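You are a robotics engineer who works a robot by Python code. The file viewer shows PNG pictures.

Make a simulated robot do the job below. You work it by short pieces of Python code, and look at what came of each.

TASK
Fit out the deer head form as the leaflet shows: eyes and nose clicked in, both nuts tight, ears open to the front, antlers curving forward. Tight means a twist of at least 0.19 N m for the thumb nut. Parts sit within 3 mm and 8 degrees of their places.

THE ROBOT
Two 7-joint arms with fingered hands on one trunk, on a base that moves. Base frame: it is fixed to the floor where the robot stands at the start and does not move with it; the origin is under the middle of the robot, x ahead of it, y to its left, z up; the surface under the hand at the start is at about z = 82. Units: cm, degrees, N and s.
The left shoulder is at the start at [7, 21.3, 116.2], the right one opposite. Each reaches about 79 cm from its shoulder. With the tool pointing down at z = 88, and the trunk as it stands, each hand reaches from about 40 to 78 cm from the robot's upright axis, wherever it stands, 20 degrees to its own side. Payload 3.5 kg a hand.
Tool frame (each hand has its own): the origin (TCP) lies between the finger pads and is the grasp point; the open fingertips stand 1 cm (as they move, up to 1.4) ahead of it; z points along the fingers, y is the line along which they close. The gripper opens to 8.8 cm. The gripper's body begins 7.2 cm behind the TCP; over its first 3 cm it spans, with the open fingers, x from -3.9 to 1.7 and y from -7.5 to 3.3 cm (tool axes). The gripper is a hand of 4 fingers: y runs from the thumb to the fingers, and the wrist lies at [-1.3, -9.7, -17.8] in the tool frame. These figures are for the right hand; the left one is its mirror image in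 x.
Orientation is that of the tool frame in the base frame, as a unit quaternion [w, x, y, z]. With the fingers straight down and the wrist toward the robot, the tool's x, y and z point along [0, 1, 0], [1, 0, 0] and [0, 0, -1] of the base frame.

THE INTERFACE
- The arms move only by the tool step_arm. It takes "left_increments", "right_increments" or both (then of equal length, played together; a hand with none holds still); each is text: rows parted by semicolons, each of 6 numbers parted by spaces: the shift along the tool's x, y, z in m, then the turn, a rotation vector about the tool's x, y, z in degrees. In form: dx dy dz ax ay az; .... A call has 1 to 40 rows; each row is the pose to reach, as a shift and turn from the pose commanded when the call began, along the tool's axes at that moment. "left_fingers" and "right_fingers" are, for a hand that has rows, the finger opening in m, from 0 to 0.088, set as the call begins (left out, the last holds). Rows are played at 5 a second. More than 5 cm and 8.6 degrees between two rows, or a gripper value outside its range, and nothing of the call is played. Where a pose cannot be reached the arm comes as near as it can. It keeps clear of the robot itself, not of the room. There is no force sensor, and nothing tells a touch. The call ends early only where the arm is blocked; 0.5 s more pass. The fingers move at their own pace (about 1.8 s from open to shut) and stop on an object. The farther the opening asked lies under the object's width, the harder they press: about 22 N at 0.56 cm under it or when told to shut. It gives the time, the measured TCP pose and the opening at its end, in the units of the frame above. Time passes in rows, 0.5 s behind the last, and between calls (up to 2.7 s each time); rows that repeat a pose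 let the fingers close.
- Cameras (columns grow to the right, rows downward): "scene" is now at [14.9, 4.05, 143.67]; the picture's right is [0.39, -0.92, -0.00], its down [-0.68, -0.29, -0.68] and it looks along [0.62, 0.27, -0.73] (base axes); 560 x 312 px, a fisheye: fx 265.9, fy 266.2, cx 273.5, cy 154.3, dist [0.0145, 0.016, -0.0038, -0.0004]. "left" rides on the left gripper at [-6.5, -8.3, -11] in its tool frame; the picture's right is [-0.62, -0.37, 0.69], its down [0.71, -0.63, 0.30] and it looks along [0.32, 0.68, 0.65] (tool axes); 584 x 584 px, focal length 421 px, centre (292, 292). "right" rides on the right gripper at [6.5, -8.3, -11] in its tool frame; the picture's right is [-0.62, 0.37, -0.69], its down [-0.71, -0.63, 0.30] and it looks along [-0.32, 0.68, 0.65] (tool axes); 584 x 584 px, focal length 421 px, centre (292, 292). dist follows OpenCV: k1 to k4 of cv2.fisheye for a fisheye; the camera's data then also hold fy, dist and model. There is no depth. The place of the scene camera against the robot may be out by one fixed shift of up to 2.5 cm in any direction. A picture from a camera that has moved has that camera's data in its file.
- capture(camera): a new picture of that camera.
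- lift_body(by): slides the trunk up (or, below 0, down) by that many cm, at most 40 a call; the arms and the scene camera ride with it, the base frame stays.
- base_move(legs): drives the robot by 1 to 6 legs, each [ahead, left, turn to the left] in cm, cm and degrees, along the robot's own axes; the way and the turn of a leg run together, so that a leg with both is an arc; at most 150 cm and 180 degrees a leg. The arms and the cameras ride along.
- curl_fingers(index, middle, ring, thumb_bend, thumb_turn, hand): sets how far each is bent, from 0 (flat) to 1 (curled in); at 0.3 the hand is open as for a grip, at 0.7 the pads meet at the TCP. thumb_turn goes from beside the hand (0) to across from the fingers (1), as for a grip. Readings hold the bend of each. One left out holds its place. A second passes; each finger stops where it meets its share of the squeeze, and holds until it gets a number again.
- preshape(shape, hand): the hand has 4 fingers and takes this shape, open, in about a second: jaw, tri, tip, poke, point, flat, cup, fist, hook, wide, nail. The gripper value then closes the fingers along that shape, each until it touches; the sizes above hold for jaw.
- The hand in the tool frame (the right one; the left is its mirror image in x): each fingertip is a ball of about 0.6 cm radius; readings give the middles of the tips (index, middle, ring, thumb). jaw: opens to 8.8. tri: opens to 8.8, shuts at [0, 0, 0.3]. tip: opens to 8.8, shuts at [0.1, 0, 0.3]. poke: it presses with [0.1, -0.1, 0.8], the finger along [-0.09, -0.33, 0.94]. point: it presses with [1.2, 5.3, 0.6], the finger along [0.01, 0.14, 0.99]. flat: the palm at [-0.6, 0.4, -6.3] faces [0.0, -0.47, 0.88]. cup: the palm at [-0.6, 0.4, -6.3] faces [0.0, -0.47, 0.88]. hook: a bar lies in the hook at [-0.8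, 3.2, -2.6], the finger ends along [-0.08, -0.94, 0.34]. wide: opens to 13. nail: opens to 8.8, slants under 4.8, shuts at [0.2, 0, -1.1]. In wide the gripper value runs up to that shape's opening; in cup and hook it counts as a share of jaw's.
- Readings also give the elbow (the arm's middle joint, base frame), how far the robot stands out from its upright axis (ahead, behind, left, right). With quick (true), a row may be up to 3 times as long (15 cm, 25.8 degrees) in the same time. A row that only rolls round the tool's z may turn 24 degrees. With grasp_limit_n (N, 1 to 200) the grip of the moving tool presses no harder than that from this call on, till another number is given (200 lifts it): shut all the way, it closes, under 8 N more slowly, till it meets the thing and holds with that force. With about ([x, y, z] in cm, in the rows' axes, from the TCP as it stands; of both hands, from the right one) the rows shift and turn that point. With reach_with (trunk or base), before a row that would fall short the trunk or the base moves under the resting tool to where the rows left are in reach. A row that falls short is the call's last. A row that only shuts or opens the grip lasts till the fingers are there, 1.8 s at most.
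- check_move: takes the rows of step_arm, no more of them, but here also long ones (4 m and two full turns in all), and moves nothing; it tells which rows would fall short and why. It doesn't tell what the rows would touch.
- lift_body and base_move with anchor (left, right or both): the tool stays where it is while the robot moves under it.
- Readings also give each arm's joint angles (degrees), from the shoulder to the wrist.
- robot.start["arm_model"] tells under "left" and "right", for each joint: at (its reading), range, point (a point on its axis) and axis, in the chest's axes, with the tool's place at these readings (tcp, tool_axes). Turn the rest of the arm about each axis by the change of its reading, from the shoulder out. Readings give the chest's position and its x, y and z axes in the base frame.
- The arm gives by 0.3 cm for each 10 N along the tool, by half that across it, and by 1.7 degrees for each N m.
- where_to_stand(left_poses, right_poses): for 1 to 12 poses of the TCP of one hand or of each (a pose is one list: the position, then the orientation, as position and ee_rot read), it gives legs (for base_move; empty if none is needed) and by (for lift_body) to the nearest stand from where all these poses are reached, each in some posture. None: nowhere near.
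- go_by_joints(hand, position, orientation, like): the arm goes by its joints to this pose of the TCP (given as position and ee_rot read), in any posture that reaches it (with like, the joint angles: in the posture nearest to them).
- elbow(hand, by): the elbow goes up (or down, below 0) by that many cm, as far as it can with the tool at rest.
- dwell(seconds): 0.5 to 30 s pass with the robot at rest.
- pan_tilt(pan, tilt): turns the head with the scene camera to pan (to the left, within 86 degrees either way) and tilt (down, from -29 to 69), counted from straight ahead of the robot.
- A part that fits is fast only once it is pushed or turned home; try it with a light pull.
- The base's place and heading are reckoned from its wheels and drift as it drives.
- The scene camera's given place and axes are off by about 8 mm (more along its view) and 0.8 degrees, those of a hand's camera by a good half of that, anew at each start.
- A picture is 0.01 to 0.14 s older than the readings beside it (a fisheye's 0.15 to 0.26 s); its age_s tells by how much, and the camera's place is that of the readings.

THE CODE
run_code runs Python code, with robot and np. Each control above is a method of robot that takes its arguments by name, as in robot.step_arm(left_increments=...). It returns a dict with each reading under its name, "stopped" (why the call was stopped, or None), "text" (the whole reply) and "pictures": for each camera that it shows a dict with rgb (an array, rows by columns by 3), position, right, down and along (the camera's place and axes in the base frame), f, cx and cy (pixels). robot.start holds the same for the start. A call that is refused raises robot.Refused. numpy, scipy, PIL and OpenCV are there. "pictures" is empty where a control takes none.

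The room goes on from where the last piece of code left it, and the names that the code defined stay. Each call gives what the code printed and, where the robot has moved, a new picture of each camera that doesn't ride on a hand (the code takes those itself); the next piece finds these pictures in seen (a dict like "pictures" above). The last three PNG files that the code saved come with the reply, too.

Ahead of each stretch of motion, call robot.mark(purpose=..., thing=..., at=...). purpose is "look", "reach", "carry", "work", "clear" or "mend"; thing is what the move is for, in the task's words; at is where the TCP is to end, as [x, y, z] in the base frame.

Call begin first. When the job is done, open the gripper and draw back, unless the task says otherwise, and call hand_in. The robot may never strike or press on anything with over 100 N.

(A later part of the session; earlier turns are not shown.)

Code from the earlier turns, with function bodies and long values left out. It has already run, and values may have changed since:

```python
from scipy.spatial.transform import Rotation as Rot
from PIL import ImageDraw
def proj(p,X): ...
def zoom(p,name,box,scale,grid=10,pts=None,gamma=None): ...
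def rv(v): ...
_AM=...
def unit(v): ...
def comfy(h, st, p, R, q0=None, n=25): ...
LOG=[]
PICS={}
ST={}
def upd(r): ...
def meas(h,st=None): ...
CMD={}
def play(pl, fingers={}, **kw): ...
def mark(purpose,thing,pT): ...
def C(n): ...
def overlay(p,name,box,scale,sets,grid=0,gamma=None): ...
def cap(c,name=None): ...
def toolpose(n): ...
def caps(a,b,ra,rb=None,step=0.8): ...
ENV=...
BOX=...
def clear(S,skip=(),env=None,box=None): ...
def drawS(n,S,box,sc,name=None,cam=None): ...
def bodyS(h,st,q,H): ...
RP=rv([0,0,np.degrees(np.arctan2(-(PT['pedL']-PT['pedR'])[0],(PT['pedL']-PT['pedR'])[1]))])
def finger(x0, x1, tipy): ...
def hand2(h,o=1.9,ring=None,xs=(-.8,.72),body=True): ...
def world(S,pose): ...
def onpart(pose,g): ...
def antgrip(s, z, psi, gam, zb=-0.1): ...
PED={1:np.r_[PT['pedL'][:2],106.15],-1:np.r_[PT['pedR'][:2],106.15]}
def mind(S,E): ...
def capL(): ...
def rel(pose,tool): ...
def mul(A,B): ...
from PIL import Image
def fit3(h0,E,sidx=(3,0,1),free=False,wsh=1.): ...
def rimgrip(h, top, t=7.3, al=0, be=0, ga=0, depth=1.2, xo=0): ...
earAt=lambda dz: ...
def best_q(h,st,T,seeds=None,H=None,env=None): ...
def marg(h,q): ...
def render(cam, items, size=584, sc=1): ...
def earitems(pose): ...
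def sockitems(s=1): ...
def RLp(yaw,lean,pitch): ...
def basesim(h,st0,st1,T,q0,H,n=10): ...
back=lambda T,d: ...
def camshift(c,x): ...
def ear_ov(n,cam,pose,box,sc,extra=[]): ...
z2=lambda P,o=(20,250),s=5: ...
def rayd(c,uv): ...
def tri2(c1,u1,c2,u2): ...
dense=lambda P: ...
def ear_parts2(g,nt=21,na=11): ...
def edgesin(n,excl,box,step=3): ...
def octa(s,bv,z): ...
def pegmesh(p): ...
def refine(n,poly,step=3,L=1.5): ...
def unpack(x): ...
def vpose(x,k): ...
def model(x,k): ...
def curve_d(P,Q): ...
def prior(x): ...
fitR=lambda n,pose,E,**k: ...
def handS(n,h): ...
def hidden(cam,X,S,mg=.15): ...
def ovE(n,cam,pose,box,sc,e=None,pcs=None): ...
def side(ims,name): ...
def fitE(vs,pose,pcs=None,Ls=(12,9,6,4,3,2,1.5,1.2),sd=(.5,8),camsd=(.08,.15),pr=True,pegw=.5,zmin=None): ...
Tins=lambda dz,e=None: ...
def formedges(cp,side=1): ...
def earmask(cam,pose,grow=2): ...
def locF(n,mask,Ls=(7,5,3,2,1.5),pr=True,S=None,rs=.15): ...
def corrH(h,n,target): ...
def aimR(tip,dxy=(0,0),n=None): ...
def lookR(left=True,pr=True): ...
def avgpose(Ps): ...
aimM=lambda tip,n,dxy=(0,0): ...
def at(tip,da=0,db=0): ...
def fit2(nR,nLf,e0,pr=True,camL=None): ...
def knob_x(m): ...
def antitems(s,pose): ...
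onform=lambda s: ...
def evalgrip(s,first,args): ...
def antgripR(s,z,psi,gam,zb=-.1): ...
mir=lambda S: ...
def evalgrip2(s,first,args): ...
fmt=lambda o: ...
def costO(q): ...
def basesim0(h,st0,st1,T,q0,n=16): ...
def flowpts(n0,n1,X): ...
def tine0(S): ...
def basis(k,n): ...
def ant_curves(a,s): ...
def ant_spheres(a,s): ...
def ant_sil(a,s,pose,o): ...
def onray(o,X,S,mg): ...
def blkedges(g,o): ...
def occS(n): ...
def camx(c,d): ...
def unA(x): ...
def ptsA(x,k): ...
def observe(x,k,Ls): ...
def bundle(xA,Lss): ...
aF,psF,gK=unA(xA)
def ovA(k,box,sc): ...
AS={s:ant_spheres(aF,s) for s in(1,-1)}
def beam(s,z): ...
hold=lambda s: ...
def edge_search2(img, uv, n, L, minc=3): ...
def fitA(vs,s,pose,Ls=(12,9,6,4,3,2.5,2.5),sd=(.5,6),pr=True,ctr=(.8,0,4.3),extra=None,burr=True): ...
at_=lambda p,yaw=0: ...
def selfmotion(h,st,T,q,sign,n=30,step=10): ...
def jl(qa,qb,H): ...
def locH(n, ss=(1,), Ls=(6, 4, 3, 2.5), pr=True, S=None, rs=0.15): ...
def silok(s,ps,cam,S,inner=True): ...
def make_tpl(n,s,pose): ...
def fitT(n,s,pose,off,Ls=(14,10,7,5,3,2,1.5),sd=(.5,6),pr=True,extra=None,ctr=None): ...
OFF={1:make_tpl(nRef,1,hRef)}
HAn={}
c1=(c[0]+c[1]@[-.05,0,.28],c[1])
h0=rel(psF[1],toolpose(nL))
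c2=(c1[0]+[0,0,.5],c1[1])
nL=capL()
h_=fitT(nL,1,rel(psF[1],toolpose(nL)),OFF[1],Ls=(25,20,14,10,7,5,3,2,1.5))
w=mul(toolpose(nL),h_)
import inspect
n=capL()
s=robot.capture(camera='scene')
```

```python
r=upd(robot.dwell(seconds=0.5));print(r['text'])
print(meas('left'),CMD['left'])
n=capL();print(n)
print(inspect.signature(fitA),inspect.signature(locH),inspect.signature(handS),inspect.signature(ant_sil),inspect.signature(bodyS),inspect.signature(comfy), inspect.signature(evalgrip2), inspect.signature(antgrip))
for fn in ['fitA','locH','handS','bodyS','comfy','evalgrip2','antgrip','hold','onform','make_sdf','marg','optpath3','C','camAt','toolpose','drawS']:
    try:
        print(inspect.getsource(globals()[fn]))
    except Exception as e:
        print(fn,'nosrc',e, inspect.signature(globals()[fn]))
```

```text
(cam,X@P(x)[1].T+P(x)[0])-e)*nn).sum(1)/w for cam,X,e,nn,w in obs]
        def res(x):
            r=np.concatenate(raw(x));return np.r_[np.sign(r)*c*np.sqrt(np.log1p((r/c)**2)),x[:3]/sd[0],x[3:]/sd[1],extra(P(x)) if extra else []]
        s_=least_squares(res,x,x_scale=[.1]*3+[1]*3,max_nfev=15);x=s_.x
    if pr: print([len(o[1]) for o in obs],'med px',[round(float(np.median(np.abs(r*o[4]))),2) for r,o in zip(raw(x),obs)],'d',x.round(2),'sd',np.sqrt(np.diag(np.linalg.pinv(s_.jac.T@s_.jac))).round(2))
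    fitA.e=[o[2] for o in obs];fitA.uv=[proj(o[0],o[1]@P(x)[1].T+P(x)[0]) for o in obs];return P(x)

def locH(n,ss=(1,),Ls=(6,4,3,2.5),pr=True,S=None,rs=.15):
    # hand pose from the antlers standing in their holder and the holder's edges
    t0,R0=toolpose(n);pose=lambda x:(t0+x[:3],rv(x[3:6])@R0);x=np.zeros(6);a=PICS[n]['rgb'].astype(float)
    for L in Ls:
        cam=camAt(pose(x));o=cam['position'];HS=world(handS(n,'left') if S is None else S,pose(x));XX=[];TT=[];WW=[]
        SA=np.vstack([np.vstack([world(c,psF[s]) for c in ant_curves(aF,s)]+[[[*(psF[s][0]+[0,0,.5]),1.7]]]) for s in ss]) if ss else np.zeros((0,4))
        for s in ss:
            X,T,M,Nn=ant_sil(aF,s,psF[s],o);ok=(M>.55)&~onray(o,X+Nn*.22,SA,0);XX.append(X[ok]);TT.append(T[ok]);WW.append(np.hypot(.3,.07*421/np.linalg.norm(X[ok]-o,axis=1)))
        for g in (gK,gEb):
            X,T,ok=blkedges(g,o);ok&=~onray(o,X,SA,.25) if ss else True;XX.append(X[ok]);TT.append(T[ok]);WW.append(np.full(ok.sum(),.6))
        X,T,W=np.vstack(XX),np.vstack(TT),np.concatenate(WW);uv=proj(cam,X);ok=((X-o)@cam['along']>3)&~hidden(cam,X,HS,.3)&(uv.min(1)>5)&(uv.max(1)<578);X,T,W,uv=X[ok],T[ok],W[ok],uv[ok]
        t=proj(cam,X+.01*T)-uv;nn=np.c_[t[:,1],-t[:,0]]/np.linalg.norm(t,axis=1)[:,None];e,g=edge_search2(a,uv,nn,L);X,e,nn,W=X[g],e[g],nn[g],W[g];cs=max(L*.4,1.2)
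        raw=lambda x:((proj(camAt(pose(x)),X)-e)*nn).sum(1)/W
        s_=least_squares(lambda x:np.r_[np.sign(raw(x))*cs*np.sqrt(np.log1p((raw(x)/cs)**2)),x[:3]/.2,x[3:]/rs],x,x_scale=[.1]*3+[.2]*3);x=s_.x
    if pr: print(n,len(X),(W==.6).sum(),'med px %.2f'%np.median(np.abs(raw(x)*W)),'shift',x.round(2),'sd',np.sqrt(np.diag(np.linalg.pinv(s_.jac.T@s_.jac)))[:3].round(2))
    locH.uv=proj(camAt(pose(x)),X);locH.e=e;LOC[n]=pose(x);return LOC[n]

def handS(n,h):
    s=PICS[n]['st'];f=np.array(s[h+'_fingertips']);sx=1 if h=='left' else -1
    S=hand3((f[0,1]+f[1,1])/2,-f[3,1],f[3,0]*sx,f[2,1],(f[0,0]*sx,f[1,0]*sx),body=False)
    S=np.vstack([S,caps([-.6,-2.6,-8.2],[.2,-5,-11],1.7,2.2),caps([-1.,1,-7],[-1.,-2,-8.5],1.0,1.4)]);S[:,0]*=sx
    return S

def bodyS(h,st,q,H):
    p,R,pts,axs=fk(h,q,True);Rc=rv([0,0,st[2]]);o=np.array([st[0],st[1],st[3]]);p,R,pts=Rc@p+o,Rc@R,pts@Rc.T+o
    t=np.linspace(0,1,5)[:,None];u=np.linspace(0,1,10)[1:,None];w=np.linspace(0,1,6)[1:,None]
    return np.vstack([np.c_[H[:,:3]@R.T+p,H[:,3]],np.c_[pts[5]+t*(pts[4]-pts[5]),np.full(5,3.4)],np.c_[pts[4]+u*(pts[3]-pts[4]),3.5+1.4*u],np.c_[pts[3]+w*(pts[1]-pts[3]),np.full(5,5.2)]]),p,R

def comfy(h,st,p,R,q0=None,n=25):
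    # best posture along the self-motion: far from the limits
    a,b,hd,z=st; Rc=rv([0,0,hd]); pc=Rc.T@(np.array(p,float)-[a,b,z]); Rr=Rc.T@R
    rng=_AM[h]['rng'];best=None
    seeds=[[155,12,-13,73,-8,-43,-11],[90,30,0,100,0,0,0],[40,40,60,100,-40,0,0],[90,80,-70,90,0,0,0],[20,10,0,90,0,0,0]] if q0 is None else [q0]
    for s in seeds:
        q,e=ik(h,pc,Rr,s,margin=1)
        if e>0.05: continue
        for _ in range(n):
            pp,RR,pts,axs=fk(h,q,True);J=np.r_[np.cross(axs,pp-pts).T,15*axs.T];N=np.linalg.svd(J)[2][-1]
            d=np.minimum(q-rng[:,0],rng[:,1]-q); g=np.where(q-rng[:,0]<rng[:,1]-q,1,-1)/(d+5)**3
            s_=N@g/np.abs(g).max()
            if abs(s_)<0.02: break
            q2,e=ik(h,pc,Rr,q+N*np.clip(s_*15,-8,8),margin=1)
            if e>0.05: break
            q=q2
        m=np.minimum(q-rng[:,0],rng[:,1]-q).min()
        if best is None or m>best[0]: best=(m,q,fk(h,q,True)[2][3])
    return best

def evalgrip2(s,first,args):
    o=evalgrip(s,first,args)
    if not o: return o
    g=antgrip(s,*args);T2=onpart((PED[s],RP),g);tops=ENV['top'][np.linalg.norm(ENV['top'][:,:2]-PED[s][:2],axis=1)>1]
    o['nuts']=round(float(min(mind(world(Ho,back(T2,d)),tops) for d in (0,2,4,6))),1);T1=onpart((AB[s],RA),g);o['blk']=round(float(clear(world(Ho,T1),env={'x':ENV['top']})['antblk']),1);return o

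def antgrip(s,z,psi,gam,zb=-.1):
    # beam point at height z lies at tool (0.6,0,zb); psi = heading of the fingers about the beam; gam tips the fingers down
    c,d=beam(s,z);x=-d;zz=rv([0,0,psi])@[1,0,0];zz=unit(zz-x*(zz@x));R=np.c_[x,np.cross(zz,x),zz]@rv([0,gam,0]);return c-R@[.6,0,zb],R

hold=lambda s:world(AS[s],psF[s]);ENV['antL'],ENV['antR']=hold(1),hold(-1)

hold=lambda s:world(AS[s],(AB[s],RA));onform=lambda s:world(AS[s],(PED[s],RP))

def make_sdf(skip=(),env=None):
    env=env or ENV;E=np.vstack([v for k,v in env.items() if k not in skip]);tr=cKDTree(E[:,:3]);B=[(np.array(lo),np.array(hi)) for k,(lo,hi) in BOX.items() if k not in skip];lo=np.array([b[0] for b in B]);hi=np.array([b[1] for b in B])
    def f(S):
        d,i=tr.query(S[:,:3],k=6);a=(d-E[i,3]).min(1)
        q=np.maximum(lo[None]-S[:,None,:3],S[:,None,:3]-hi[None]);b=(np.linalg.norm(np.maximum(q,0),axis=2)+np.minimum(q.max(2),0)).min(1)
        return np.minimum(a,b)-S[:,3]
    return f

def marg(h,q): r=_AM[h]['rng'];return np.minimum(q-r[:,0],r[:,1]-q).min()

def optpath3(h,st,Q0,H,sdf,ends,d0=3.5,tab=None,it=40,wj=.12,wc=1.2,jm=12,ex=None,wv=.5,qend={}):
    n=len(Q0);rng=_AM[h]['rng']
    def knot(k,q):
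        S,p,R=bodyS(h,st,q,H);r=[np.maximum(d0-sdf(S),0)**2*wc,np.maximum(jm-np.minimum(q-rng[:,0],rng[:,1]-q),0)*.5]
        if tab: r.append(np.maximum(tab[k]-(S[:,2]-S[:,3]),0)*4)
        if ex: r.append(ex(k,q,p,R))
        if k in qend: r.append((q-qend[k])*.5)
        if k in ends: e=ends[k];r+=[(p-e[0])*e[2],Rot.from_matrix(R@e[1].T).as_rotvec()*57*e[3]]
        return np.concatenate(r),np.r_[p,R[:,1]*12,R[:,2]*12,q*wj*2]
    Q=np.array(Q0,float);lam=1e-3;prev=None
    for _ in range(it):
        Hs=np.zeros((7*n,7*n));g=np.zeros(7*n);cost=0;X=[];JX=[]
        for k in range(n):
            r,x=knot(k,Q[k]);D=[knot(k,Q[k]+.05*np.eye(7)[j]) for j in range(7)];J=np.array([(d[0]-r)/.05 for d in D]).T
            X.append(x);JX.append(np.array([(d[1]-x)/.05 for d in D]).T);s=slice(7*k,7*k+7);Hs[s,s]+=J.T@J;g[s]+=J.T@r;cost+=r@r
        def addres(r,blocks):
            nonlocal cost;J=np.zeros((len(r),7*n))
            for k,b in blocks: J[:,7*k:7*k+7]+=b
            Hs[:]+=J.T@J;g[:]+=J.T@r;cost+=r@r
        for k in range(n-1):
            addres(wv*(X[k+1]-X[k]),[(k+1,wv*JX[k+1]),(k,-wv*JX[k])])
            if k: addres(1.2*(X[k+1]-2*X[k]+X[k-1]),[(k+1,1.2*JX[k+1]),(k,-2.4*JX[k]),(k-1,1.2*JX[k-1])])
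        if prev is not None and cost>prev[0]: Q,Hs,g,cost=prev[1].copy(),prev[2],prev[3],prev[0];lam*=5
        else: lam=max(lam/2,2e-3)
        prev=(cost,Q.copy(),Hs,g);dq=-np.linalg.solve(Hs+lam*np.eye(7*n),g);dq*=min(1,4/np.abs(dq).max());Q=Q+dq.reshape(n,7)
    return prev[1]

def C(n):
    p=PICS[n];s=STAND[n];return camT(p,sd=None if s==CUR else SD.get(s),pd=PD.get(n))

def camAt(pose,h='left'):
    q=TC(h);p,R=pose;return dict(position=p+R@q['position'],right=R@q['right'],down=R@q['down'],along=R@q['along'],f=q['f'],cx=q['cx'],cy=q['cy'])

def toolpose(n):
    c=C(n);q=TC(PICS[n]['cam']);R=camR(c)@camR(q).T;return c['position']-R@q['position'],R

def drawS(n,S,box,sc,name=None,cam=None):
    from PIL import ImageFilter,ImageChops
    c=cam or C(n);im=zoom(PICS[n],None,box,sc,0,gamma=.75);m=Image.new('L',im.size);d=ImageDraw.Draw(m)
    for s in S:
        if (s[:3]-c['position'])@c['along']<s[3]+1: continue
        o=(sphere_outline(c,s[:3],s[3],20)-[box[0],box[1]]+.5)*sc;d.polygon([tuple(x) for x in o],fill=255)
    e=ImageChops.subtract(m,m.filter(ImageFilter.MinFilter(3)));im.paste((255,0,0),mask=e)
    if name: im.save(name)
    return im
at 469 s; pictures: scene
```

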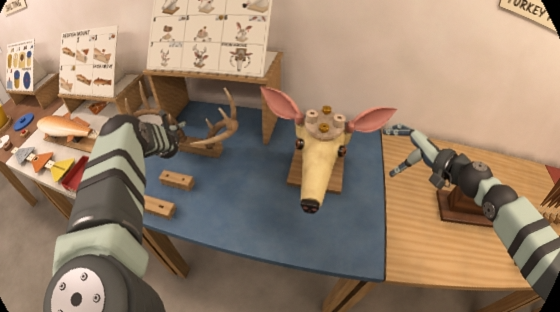

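```python
print(r['text'])
print(meas('left'),CMD['left'])
print(n, psF[1])
f=fitA([(n,C(n),world(handS(n,'left'),toolpose(n)))],1,psF[1]);print(f, rel(psF[1],f) if True else '')
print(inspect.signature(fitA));print(list(ENV.keys()),list(BOX.keys()))
print(_AM['left']['rng'].tolist(),_AM['right']['rng'].tolist())
for s_ in(1,):
    for c in ant_curves(aF,s_): print(c[::max(len(c)//12,1)].round(1).tolist())
drawS(n,world(AS[1],f),(0,0,584,584),1.5,'a.png')
```

```text
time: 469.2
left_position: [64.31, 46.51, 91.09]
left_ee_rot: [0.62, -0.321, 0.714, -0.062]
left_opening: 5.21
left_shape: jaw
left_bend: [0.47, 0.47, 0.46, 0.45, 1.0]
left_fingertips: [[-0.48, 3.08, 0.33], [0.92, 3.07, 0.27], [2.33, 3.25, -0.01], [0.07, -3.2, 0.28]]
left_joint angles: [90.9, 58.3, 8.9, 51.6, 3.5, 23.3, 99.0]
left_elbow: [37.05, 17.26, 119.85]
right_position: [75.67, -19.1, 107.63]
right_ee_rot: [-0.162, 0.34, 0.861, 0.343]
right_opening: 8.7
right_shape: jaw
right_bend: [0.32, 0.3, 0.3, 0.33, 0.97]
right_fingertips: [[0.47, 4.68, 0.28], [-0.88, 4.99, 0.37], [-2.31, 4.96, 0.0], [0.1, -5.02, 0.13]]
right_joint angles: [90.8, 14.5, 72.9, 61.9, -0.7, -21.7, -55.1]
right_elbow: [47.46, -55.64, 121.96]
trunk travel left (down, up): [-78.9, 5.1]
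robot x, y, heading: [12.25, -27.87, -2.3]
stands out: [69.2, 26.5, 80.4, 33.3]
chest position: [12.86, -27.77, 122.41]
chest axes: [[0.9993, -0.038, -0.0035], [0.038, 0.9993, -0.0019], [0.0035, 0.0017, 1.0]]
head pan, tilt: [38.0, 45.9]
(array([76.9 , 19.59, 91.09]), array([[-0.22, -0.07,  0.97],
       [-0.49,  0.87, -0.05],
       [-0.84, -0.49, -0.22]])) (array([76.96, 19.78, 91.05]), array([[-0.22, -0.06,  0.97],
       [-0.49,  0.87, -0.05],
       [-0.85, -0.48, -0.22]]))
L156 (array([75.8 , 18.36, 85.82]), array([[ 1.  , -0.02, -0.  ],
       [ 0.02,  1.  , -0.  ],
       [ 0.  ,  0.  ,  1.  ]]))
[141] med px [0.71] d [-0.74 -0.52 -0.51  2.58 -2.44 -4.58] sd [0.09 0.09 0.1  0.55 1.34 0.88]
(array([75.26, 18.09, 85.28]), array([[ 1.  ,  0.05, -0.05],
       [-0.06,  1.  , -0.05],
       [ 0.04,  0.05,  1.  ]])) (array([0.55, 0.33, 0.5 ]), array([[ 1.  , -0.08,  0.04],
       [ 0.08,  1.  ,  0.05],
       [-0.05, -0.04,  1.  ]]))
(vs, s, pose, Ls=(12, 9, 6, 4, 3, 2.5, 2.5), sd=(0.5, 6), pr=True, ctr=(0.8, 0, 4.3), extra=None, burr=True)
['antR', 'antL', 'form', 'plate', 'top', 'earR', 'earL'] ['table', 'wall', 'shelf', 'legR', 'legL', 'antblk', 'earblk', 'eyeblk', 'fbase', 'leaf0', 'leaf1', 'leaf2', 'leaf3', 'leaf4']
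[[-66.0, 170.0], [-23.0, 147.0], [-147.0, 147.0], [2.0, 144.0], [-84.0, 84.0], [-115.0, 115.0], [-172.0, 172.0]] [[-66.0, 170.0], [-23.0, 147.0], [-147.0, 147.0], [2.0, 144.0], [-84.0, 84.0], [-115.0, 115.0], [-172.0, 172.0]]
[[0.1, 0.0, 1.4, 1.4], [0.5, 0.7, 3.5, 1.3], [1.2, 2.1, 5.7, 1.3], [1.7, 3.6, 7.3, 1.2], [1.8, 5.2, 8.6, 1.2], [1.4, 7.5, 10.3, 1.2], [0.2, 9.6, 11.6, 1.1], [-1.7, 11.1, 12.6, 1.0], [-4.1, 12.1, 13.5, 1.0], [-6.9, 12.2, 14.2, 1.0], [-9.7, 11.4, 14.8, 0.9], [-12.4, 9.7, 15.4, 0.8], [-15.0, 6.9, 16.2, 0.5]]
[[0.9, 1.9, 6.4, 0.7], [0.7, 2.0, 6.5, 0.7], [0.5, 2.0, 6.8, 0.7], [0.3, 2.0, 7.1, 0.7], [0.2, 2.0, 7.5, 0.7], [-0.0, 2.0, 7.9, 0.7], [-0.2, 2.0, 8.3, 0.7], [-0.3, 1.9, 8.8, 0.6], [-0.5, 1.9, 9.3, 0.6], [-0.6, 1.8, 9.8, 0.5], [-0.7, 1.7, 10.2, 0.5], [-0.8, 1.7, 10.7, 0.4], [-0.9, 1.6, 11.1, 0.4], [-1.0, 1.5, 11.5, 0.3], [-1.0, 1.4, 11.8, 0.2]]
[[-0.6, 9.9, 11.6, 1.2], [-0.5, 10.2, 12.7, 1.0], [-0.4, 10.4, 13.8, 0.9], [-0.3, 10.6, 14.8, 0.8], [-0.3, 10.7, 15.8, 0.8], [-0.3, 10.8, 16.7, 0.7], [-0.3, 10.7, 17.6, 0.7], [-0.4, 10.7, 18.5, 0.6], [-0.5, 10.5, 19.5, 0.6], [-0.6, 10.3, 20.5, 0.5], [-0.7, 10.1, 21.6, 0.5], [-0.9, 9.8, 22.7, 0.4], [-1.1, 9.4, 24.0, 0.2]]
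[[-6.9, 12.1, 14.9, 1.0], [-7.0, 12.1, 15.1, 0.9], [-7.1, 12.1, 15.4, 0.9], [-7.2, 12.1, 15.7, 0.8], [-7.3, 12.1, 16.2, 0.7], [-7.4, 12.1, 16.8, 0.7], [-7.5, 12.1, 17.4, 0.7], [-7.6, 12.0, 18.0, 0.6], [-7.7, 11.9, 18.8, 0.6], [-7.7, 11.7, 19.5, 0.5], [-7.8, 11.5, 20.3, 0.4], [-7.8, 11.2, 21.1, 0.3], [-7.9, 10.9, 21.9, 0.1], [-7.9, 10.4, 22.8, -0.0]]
at 469 s; pictures: a.png
```

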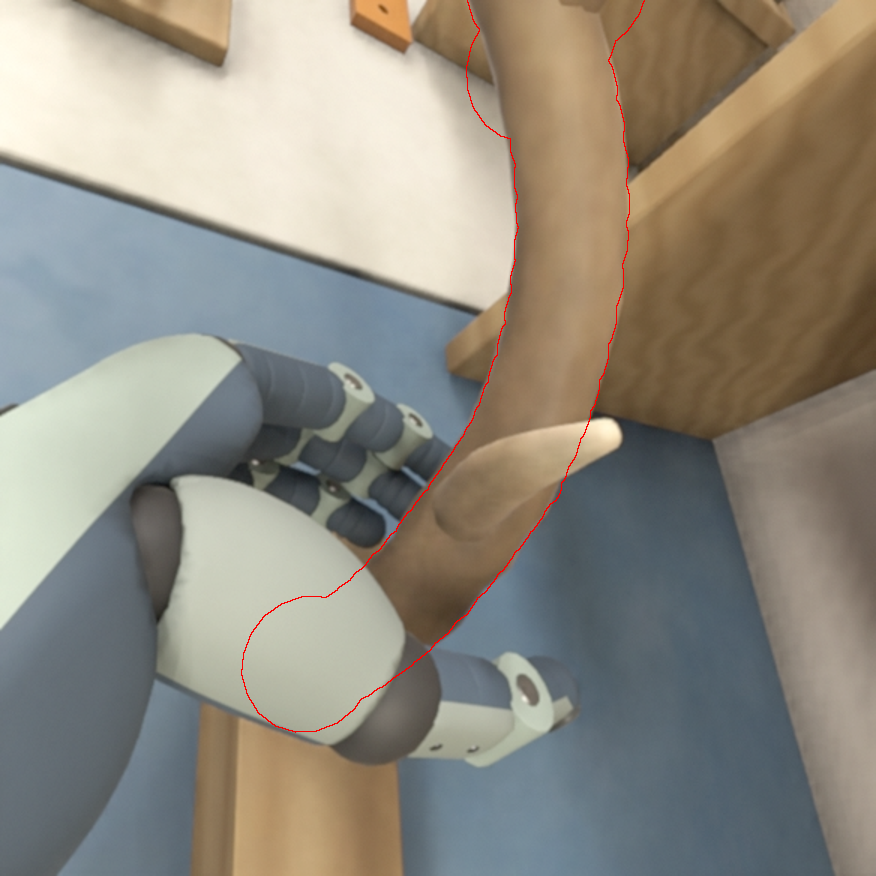

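```python
def dr(n,pose,s,box=(0,0,584,584),sc=1.5,cam=None):
    c=cam or C(n);im=zoom(PICS[n],None,box,sc,0,gamma=.75);d=ImageDraw.Draw(im)
    X,T,M,Nn=ant_sil(aF,s,pose,c['position']);ok=(X-c['position'])@c['along']>1
    for u in (proj(c,X[ok])-[box[0],box[1]]+.5)*sc: d.ellipse([u[0]-1.2,u[1]-1.2,u[0]+1.2,u[1]+1.2],fill='red')
    return im
side([dr(n,psF[1],1),dr('L153',psF[1],1)],'a.png')
print(toolpose(n),toolpose('L153'),toolpose('L152'))
for k in ['L150','L151','L152','L153','L154']: print(k,PICS[k]['st']['left_opening'],PICS[k]['st']['time'])
```

```text
(array([76.87, 19.7 , 91.11]), array([[-0.22, -0.07,  0.97],
       [-0.49,  0.87, -0.05],
       [-0.84, -0.49, -0.23]])) (array([77.73, 19.53, 91.06]), array([[-0.23, -0.06,  0.97],
       [-0.49,  0.87, -0.06],
       [-0.84, -0.49, -0.23]])) (array([76.79, 19.74, 90.57]), array([[-0.22, -0.07,  0.97],
       [-0.49,  0.87, -0.05],
       [-0.85, -0.48, -0.22]]))
L150 5.0 463.5
L151 5.0 464.3
L152 1.99 466.2
L153 1.44 467.5
L154 2.0 468.3
at 469 s; pictures: a.png
```

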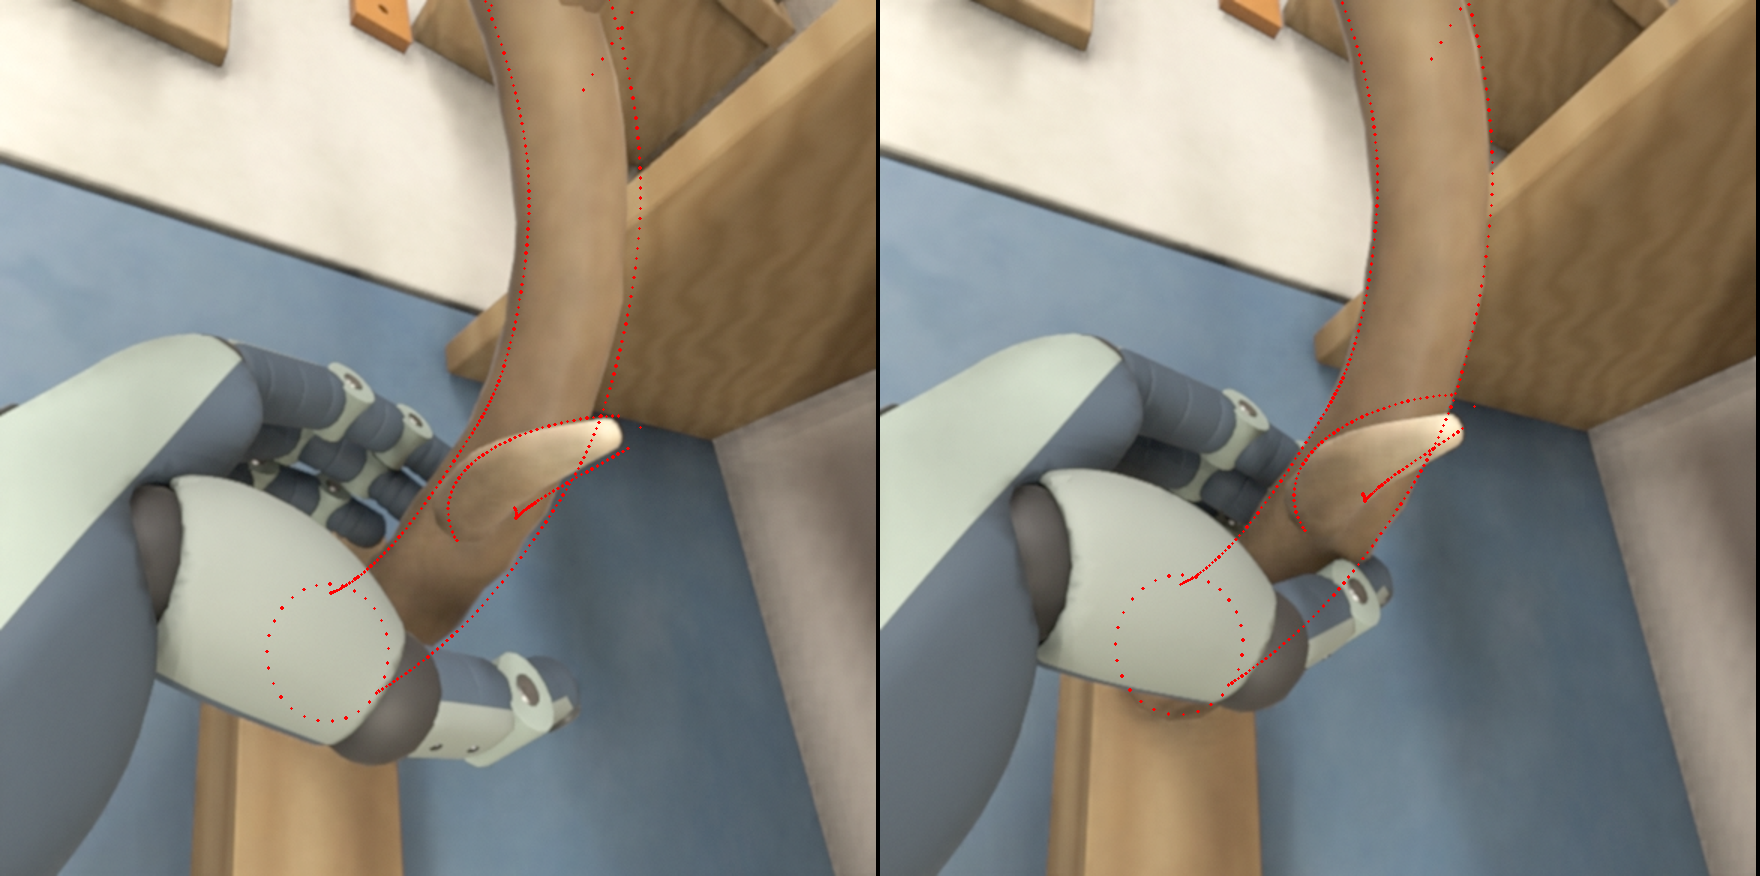

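```python
D={0:{},1:{},2:{},3:{}}
for l in LOG:
    for h in('left','right'):
        if h+'_bend' in l and h+'_fingertips' in l:
            b=l[h+'_bend'];f=np.array(l[h+'_fingertips'])*[1 if h=='left' else -1,1,1]
            for i in range(4): D[i].setdefault((l.get(h+'_shape'),round(b[i],2),round(b[4],1) if i==3 else 0),f[i].tolist())
for i in range(4):
    print('finger',i)
    for k in sorted(D[i],key=lambda k:(k[1],str(k[0]))):
        if k[1]>.66 or k[1]<.31: print('  ',k,D[i][k])
print({k:(np.round(v[0],1).tolist(),np.round(v[1],1).tolist()) for k,v in BOX.items()})
print(ENV['earL'][:,:3].min(0),ENV['earL'][:,:3].max(0),len(ENV['earL']))
```

```text
finger 0
   ('jaw', 0.3, 0) [-0.46, 4.91, 0.17]
   ('tri', 0.3, 0) [-0.78, 4.89, 0.27]
   ('tri', 0.69, 0) [-0.68, 0.91, 0.24]
   ('nail', 0.7, 0) [-0.22, 1.77, -1.0]
   ('nail', 0.71, 0) [-0.21, 1.7, -1.01]
   ('tri', 0.71, 0) [-0.71, 0.26, 0.28]
   ('nail', 0.73, 0) [-0.22, 1.05, -1.12]
   ('nail', 0.74, 0) [-0.31, 1.0, -1.12]
   ('nail', 0.75, 0) [-0.35, 0.67, -1.32]
   ('nail', 0.76, 0) [-0.46, 0.59, -1.41]
finger 1
   ('jaw', 0.3, 0) [0.79, 5.02, 0.28]
   ('tri', 0.3, 0) [0.72, 4.96, 0.27]
   ('tri', 0.7, 0) [0.72, 0.71, 0.13]
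   ('tri', 0.71, 0) [0.73, 0.21, 0.27]
   ('nail', 0.92, 0) [0.71, -0.33, -3.83]
   ('nail', 0.93, 0) [0.72, -0.42, -3.95]
   ('nail', 0.95, 0) [0.65, -0.32, -4.15]
   ('nail', 0.96, 0) [0.66, -0.35, -4.25]
   ('nail', 0.97, 0) [0.73, -0.28, -4.55]
   ('nail', 0.98, 0) [0.59, -0.32, -4.6]
   ('nail', 0.99, 0) [0.78, -0.36, -4.63]
   ('nail', 1.0, 0) [0.68, -0.16, -4.77]
finger 2
   ('fingers', 0.27, 0) [2.35, 5.26, -0.05]
   ('jaw', 0.3, 0) [2.34, 4.97, 0.04]
   ('fingers', 0.79, 0) [2.28, 0.12, -2.42]
   ('nail', 0.93, 0) [2.06, -0.56, -4.41]
   ('tri', 0.93, 0) [2.1, -0.6, -4.31]
   ('nail', 0.95, 0) [2.12, -0.67, -4.69]
   ('tri', 0.95, 0) [2.16, -0.59, -4.59]
   ('tri', 0.96, 0) [2.05, -0.61, -4.86]
   ('nail', 0.97, 0) [2.07, -0.64, -4.84]
   ('tri', 0.97, 0) [2.1, -0.65, -4.95]
   ('nail', 0.98, 0) [2.13, -0.56, -4.93]
   ('tri', 0.98, 0) [2.19, -0.55, -4.98]
   ('nail', 0.99, 0) [2.17, -0.58, -5.21]
   ('tri', 0.99, 0) [2.01, -0.65, -5.11]
   ('nail', 1.0, 0) [2.09, -0.58, -5.19]
   ('tri', 1.0, 0) [2.25, -0.44, -5.38]
finger 3
   ('jaw', 0.3, 1.0) [-0.04, -4.99, 0.09]
   ('tri', 0.3, 1.0) [0.07, -4.99, 0.09]
   ('fingers', 0.68, 1.0) [0.23, -1.38, 0.38]
   ('tri', 0.7, 1.0) [-0.04, -0.3, 0.21]
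   ('fingers', 0.71, 1.0) [-0.11, -1.29, 0.39]
   ('fingers', 0.72, 1.0) [-0.05, -1.22, 0.45]
   ('fingers', 0.74, 1.0) [0.01, -1.11, 0.41]
   ('tri', 0.79, 1.0) [1.18, 0.57, -0.73]
{'table': ([41.5, -198.8, 70.0], [104.5, 201.2, 82.0]), 'wall': ([104.8, -197.3, -0.2], [119.5, 202.7, 299.8]), 'shelf': ([82.9, -11.6, 107.2], [104.1, 36.9, 108.9]), 'legR': ([84.1, -10.8, 81.9], [104.6, -9.1, 107.9]), 'legL': ([83.5, 33.8, 81.9], [103.5, 35.5, 107.9]), 'antblk': ([73.6, 3.7, 81.9], [78.0, 22.1, 85.6]), 'earblk': ([58.0, 6.9, 82.0], [62.0, 18.1, 85.1]), 'eyeblk': ([46.3, 8.2, 82.0], [51.0, 30.5, 84.6]), 'fbase': ([68.0, -38.2, 81.9], [87.2, -21.2, 83.4]), 'leaf0': ([84.1, -10.4, 108.9], [104.1, 35.4, 115.0]), 'leaf1': ([85.7, -10.4, 115.0], [104.1, 35.4, 121.0]), 'leaf2': ([87.4, -10.4, 121.0], [104.1, 35.4, 127.0]), 'leaf3': ([89.0, -10.4, 127.0], [104.1, 35.4, 133.0]), 'leaf4': ([90.6, -10.4, 133.0], [104.1, 35.4, 146.0])}
[ 77.25 -22.61  97.37] [ 80.54 -10.82 108.29] 96
at 469 s; pictures: none, as the robot has not moved
```

```python
def fingerB(x0,x1,b):
    # curled finger, b 0.7..1
    t=[.7,.79,.87,1.]
    pip=[x0*.4+x1*.6,np.interp(b,t,[2.75,2.5,2.2,1.75]),np.interp(b,t,[-2.62,-2.58,-2.56,-2.6])]
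    dip=[x1,np.interp(b,t,[1.66,1.0,.45,-.25]),np.interp(b,t,[-.87,-1.25,-1.8,-3.1])]
    tip=[x1,np.interp(b,t,[.6,-.15,-.42,-.3]),np.interp(b,t,[.3,-1.3,-3.15,-4.9])]
    return np.vstack([caps([x0,2.1,-6.3],pip,.85,.82,.5),caps(pip,dip,.78,.72,.5),caps(dip,tip,.72,.63,.5)])
def handP(h,b=.87,ty=3.1,body=True):
    B=hand2('left',ty,ty,body=body);m3=sum(len(finger(*a)) for a in((-.85,-.8,ty),(.85,.72,ty),(2.5,2.33,ty)))
    S=np.vstack([fingerB(-.85,-.65,b),fingerB(.85,.75,b),fingerB(2.5,2.2,b),B[m3:]])
    if h=='right': S[:,0]*=-1
    return S
BC=np.array([.8,.35,-4.85])
def powgrip(s,h,z,psi,sg,skew=0):
    # sg=+1: index toward the tip (left hand: tool x toward the base)
    B=ant_curves(aF,s)[0];arc=np.r_[0,np.cumsum(np.linalg.norm(np.diff(B[:,:3],axis=0),axis=1))];a0=np.interp(z,B[:,2],arc);f=lambda a:np.array([np.interp(a,arc,B[:,k]) for k in range(3)])
    d=unit(f(a0+1.6)-f(a0-1.6));c=(f(a0)*2+f(a0+1.6)+f(a0-1.6))/4;sx=1 if h=='left' else -1
    x=-d*sg*sx;z0=unit(np.array([1.,0,0])-x*x[0]);zz=rv(d*psi*s)@z0;R=np.c_[x,np.cross(zz,x),zz]@rv(np.array([0,-.47,.88])*skew*sx)
    return c-R@(BC*[sx,1,1]),R,a0
def ownS(s,a0,w=3.6):
    Cs=ant_curves(aF,s);B=Cs[0];arc=np.r_[0,np.cumsum(np.linalg.norm(np.diff(B[:,:3],axis=0),axis=1))]
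    return np.vstack([[[0,0,.55,1.75]],B[np.abs(arc-a0)>w]]+[c for c in Cs[1:]])
HP={h:np.vstack([handP(h),*[handP(h,b,body=False)[:60] for b in(.7,.79)]]) for h in('left','right')}
HOp={h:hand2(h,3.1,3.1,xs=(-.5,.92)) for h in('left','right')}
def arm_stub(h):
    sx=1 if h=='left' else -1
    return np.array([[1.3*sx,-9.7,-17.8,3.4]])
def evalpow(s,h,z,psi,sg,skew=0,first=True):
    p,R,a0=powgrip(s,h,z,psi,sg,skew);g=(p,R);own=ownS(s,a0);o={}
    Hh=np.vstack([HP[h],HOp[h],arm_stub(h)]);o['own']=mind(world(Hh,g),own)
    if o['own']<-.1: return None
    Ha=np.vstack([HOp[h],arm_stub(h)]);o['app']=min(mind(world(Ha,back(g,d)),own) for d in(1,2,3,4,5.5,7))
    e1={k:v for k,v in ENV.items() if k not in('antL','antR')};e2=dict(e1)
    (e1 if first else e2)['oth']=hold(-s) if first else world(AS[-s],(PED[-s],RP))
    for nm,P_,e in(('hold',psF[s],e1),('form',(PED[s],RP),e2)):
        T=onpart(P_,g);c=clear(world(Hh,T),env=e);k=min(c,key=c.get);o[nm]=c[k];o[nm+'k']=k
    return o
import time;t0=time.time();RES=[]
for s,h in((1,'left'),(-1,'left'),(1,'right')):
  for sg in(1,-1):
    for z in(4.5,5.5,7,8,8.6,9.2,9.8,10.4,11,12,13):
        for psi in range(-120,121,15):
            o=evalpow(s,h,z,psi,sg,0,first=(s==1))
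            if o and min(o['own'],o['app'])>.1 and min(o['hold'],o['form'])>.3: RES.append((s,h,sg,z,psi,o))
print(time.time()-t0)
for s,h,sg,z,psi,o in RES:
    g=powgrip(s,h,z,psi,sg);w=unit(g[1]@[-1.3*(1 if h=='left' else -1)*0,.6,.8])
    print(s,h,sg,z,psi,{k:(round(float(v),1) if not isinstance(v,str) else v) for k,v in o.items()},w.round(2))
```

```text
19.87027359008789
1 left 1 8.6 -75 {'own': 0.5, 'app': 0.9, 'hold': 0.6, 'holdk': 'table', 'form': 3.7, 'formk': 'earL'} [ 0.79 -0.35  0.51]
1 left 1 8.6 -60 {'own': 0.2, 'app': 0.9, 'hold': 3.5, 'holdk': 'table', 'form': 3.7, 'formk': 'earL'} [ 0.92 -0.22  0.33]
1 left 1 9.2 -75 {'own': 0.6, 'app': 1.0, 'hold': 0.4, 'holdk': 'table', 'form': 3.9, 'formk': 'earL'} [ 0.78 -0.29  0.55]
1 left 1 9.2 -60 {'own': 0.5, 'app': 1.0, 'hold': 3.3, 'holdk': 'table', 'form': 3.9, 'formk': 'earL'} [ 0.91 -0.14  0.38]
1 left 1 9.2 0 {'own': 0.2, 'app': 0.9, 'hold': 5.6, 'holdk': 'legL', 'form': 3.1, 'formk': 'earL'} [ 0.79  0.42 -0.43]
1 left 1 9.8 -60 {'own': 0.5, 'app': 0.6, 'hold': 3.1, 'holdk': 'table', 'form': 4.3, 'formk': 'earL'} [ 0.9  -0.07  0.43]
1 left 1 9.8 0 {'own': 0.3, 'app': 0.8, 'hold': 4.6, 'holdk': 'legL', 'form': 3.7, 'formk': 'earL'} [ 0.78  0.47 -0.4 ]
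1 left -1 5.5 105 {'own': 0.2, 'app': 0.5, 'hold': 1.0, 'holdk': 'antblk', 'form': 0.8, 'formk': 'earL'} [ 0.36  0.68 -0.64]
1 left -1 5.5 120 {'own': 0.2, 'app': 0.6, 'hold': 1.1, 'holdk': 'antblk', 'form': 1.8, 'formk': 'earL'} [ 0.12  0.76 -0.63]
1 left -1 9.8 15 {'own': 0.4, 'app': 0.3, 'hold': 0.8, 'holdk': 'table', 'form': 2.1, 'formk': 'form'} [ 0.91 -0.06  0.41]
1 left -1 9.8 105 {'own': 0.7, 'app': 0.4, 'hold': 5.5, 'holdk': 'oth', 'form': 2.2, 'formk': 'earL'} [ 0.36  0.59 -0.72]
1 left -1 9.8 120 {'own': 0.7, 'app': 0.8, 'hold': 4.3, 'holdk': 'shelf', 'form': 2.9, 'formk': 'earL'} [ 0.12  0.58 -0.8 ]
1 left -1 10.4 30 {'own': 0.1, 'app': 0.8, 'hold': 2.4, 'holdk': 'antblk', 'form': 2.5, 'formk': 'plate'} [0.94 0.19 0.27]
1 left -1 10.4 45 {'own': 0.3, 'app': 0.7, 'hold': 3.8, 'holdk': 'legL', 'form': 2.9, 'formk': 'earL'} [0.94 0.34 0.05]
1 left -1 10.4 60 {'own': 0.5, 'app': 0.8, 'hold': 3.6, 'holdk': 'legL', 'form': 3.4, 'formk': 'earL'} [ 0.87  0.46 -0.17]
1 left -1 10.4 75 {'own': 0.5, 'app': 0.7, 'hold': 4.0, 'holdk': 'legL', 'form': 3.1, 'formk': 'earL'} [ 0.75  0.55 -0.38]
1 left -1 10.4 90 {'own': 0.3, 'app': 0.7, 'hold': 4.8, 'holdk': 'legL', 'form': 2.9, 'formk': 'earL'} [ 0.57  0.6  -0.56]
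1 left -1 10.4 105 {'own': 0.2, 'app': 1.2, 'hold': 5.4, 'holdk': 'legL', 'form': 2.8, 'formk': 'earL'} [ 0.35  0.61 -0.71]
-1 left 1 4.5 60 {'own': 0.1, 'app': 0.3, 'hold': 0.8, 'holdk': 'antblk', 'form': 0.7, 'formk': 'earR'} [ 0.89 -0.22 -0.39]
-1 left 1 8.6 120 {'own': 0.6, 'app': 0.8, 'hold': 4.2, 'holdk': 'shelf', 'form': 1.9, 'formk': 'earR'} [ 0.12 -0.6  -0.79]
-1 left 1 9.2 120 {'own': 0.7, 'app': 1.3, 'hold': 4.2, 'holdk': 'shelf', 'form': 2.4, 'formk': 'earR'} [ 0.12 -0.59 -0.8 ]
-1 left 1 9.8 15 {'own': 0.5, 'app': 0.1, 'hold': 2.9, 'holdk': 'table', 'form': 3.5, 'formk': 'earR'} [0.91 0.06 0.41]
-1 left 1 9.8 105 {'own': 0.4, 'app': 1.1, 'hold': 6.3, 'holdk': 'antblk', 'form': 1.9, 'formk': 'earR'} [ 0.36 -0.59 -0.72]
-1 left 1 9.8 120 {'own': 0.8, 'app': 1.3, 'hold': 4.3, 'holdk': 'shelf', 'form': 2.7, 'formk': 'earR'} [ 0.12 -0.58 -0.8 ]
-1 left 1 10.4 15 {'own': 0.1, 'app': 0.3, 'hold': 2.5, 'holdk': 'table', 'form': 4.5, 'formk': 'earR'} [ 0.88 -0.04  0.47]
-1 left 1 10.4 105 {'own': 0.1, 'app': 0.7, 'hold': 6.3, 'holdk': 'legR', 'form': 2.6, 'formk': 'earR'} [ 0.35 -0.61 -0.71]
-1 left -1 5.5 -60 {'own': 0.1, 'app': 0.8, 'hold': 1.1, 'holdk': 'earblk', 'form': 2.2, 'formk': 'top'} [0.89 0.45 0.07]
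-1 left -1 5.5 -45 {'own': 0.2, 'app': 0.7, 'hold': 2.0, 'holdk': 'antblk', 'form': 2.3, 'formk': 'top'} [ 0.96  0.26 -0.1 ]
-1 left -1 5.5 -30 {'own': 0.2, 'app': 0.5, 'hold': 2.1, 'holdk': 'antblk', 'form': 2.3, 'formk': 'top'} [ 0.96  0.05 -0.26]
-1 left -1 5.5 -15 {'own': 0.2, 'app': 0.4, 'hold': 1.9, 'holdk': 'antblk', 'form': 2.4, 'formk': 'top'} [ 0.9  -0.16 -0.41]
-1 left -1 9.2 -60 {'own': 0.2, 'app': 0.3, 'hold': 3.8, 'holdk': 'table', 'form': 4.1, 'formk': 'top'} [0.91 0.14 0.38]
-1 left -1 9.8 -75 {'own': 0.6, 'app': 0.9, 'hold': 0.8, 'holdk': 'table', 'form': 3.1, 'formk': 'plate'} [0.77 0.22 0.6 ]
-1 left -1 9.8 -60 {'own': 0.7, 'app': 0.9, 'hold': 3.6, 'holdk': 'table', 'form': 3.9, 'formk': 'top'} [0.9  0.07 0.43]
-1 left -1 9.8 -45 {'own': 0.5, 'app': 1.0, 'hold': 5.6, 'holdk': 'earblk', 'form': 4.7, 'formk': 'earR'} [ 0.97 -0.08  0.23]
-1 left -1 9.8 -30 {'own': 0.3, 'app': 0.8, 'hold': 6.7, 'holdk': 'legR', 'form': 4.7, 'formk': 'earR'} [ 0.97 -0.23  0.02]
-1 left -1 9.8 -15 {'own': 0.2, 'app': 0.6, 'hold': 6.2, 'holdk': 'legR', 'form': 4.0, 'formk': 'earR'} [ 0.91 -0.37 -0.2 ]
-1 left -1 9.8 0 {'own': 0.1, 'app': 0.3, 'hold': 5.6, 'holdk': 'legR', 'form': 2.1, 'formk': 'oth'} [ 0.78 -0.47 -0.4 ]
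-1 left -1 9.8 120 {'own': 0.4, 'app': 0.9, 'hold': 0.9, 'holdk': 'shelf', 'form': 2.5, 'formk': 'earR'} [-0.9  -0.07 -0.43]
-1 left -1 10.4 -75 {'own': 0.4, 'app': 0.9, 'hold': 0.5, 'holdk': 'table', 'form': 2.7, 'formk': 'plate'} [0.75 0.14 0.65]
-1 left -1 10.4 -60 {'own': 0.2, 'app': 0.9, 'hold': 3.2, 'holdk': 'table', 'form': 3.4, 'formk': 'top'} [ 0.87 -0.02  0.49]
1 right 1 4.5 60 {'own': 0.1, 'app': 0.3, 'hold': 0.5, 'holdk': 'antblk', 'form': 0.9, 'formk': 'earL'} [ 0.89  0.22 -0.39]
1 right 1 8.6 120 {'own': 0.6, 'app': 0.8, 'hold': 4.0, 'holdk': 'shelf', 'form': 1.9, 'formk': 'earL'} [ 0.12  0.6  -0.79]
1 right 1 9.2 120 {'own': 0.7, 'app': 1.3, 'hold': 4.1, 'holdk': 'shelf', 'form': 2.2, 'formk': 'earL'} [ 0.12  0.59 -0.8 ]
1 right 1 9.8 15 {'own': 0.5, 'app': 0.1, 'hold': 3.0, 'holdk': 'table', 'form': 3.6, 'formk': 'earL'} [ 0.91 -0.06  0.41]
1 right 1 9.8 105 {'own': 0.4, 'app': 1.1, 'hold': 5.9, 'holdk': 'legL', 'form': 2.1, 'formk': 'earL'} [ 0.36  0.59 -0.72]
1 right 1 9.8 120 {'own': 0.8, 'app': 1.3, 'hold': 4.2, 'holdk': 'shelf', 'form': 2.7, 'formk': 'earL'} [ 0.12  0.58 -0.8 ]
1 right 1 10.4 15 {'own': 0.1, 'app': 0.3, 'hold': 2.6, 'holdk': 'table', 'form': 4.4, 'formk': 'earL'} [0.88 0.04 0.47]
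1 right 1 10.4 105 {'own': 0.1, 'app': 0.7, 'hold': 5.4, 'holdk': 'legL', 'form': 2.6, 'formk': 'earL'} [ 0.35  0.61 -0.71]
1 right -1 4.5 -75 {'own': 0.1, 'app': 0.5, 'hold': 0.4, 'holdk': 'table', 'form': 1.3, 'formk': 'top'} [ 0.76 -0.62  0.16]
1 right -1 5.5 -60 {'own': 0.1, 'app': 0.8, 'hold': 1.0, 'holdk': 'earblk', 'form': 2.2, 'formk': 'top'} [ 0.89 -0.45  0.07]
1 right -1 5.5 -45 {'own': 0.2, 'app': 0.7, 'hold': 2.0, 'holdk': 'antblk', 'form': 2.3, 'formk': 'top'} [ 0.96 -0.26 -0.1 ]
1 right -1 5.5 -30 {'own': 0.2, 'app': 0.5, 'hold': 2.1, 'holdk': 'antblk', 'form': 2.3, 'formk': 'top'} [ 0.96 -0.05 -0.26]
1 right -1 5.5 -15 {'own': 0.2, 'app': 0.4, 'hold': 1.7, 'holdk': 'antblk', 'form': 2.4, 'formk': 'top'} [ 0.9   0.16 -0.41]
1 right -1 9.2 -60 {'own': 0.2, 'app': 0.3, 'hold': 3.9, 'holdk': 'table', 'form': 4.0, 'formk': 'earL'} [ 0.91 -0.14  0.38]
1 right -1 9.8 -75 {'own': 0.6, 'app': 0.9, 'hold': 0.8, 'holdk': 'table', 'form': 3.2, 'formk': 'plate'} [ 0.77 -0.22  0.6 ]
1 right -1 9.8 -60 {'own': 0.7, 'app': 0.9, 'hold': 3.6, 'holdk': 'table', 'form': 3.9, 'formk': 'top'} [ 0.9  -0.07  0.43]
1 right -1 9.8 -45 {'own': 0.5, 'app': 1.0, 'hold': 5.8, 'holdk': 'earblk', 'form': 4.5, 'formk': 'earL'} [0.97 0.08 0.23]
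1 right -1 9.8 -30 {'own': 0.3, 'app': 0.8, 'hold': 5.6, 'holdk': 'legL', 'form': 4.8, 'formk': 'earL'} [0.97 0.23 0.02]
1 right -1 9.8 -15 {'own': 0.2, 'app': 0.6, 'hold': 5.0, 'holdk': 'legL', 'form': 4.2, 'formk': 'earL'} [ 0.91  0.37 -0.2 ]
1 right -1 9.8 0 {'own': 0.1, 'app': 0.3, 'hold': 4.5, 'holdk': 'legL', 'form': 3.7, 'formk': 'earL'} [ 0.78  0.47 -0.4 ]
1 right -1 9.8 120 {'own': 0.4, 'app': 0.9, 'hold': 1.0, 'holdk': 'shelf', 'form': 2.5, 'formk': 'earL'} [-0.9   0.07 -0.43]
1 right -1 10.4 -75 {'own': 0.4, 'app': 0.9, 'hold': 0.6, 'holdk': 'table', 'form': 2.7, 'formk': 'plate'} [ 0.75 -0.14  0.65]
1 right -1 10.4 -60 {'own': 0.2, 'app': 0.9, 'hold': 3.3, 'holdk': 'table', 'form': 3.4, 'formk': 'top'} [0.87 0.02 0.49]
at 469 s; pictures: none, as the robot has not moved
```

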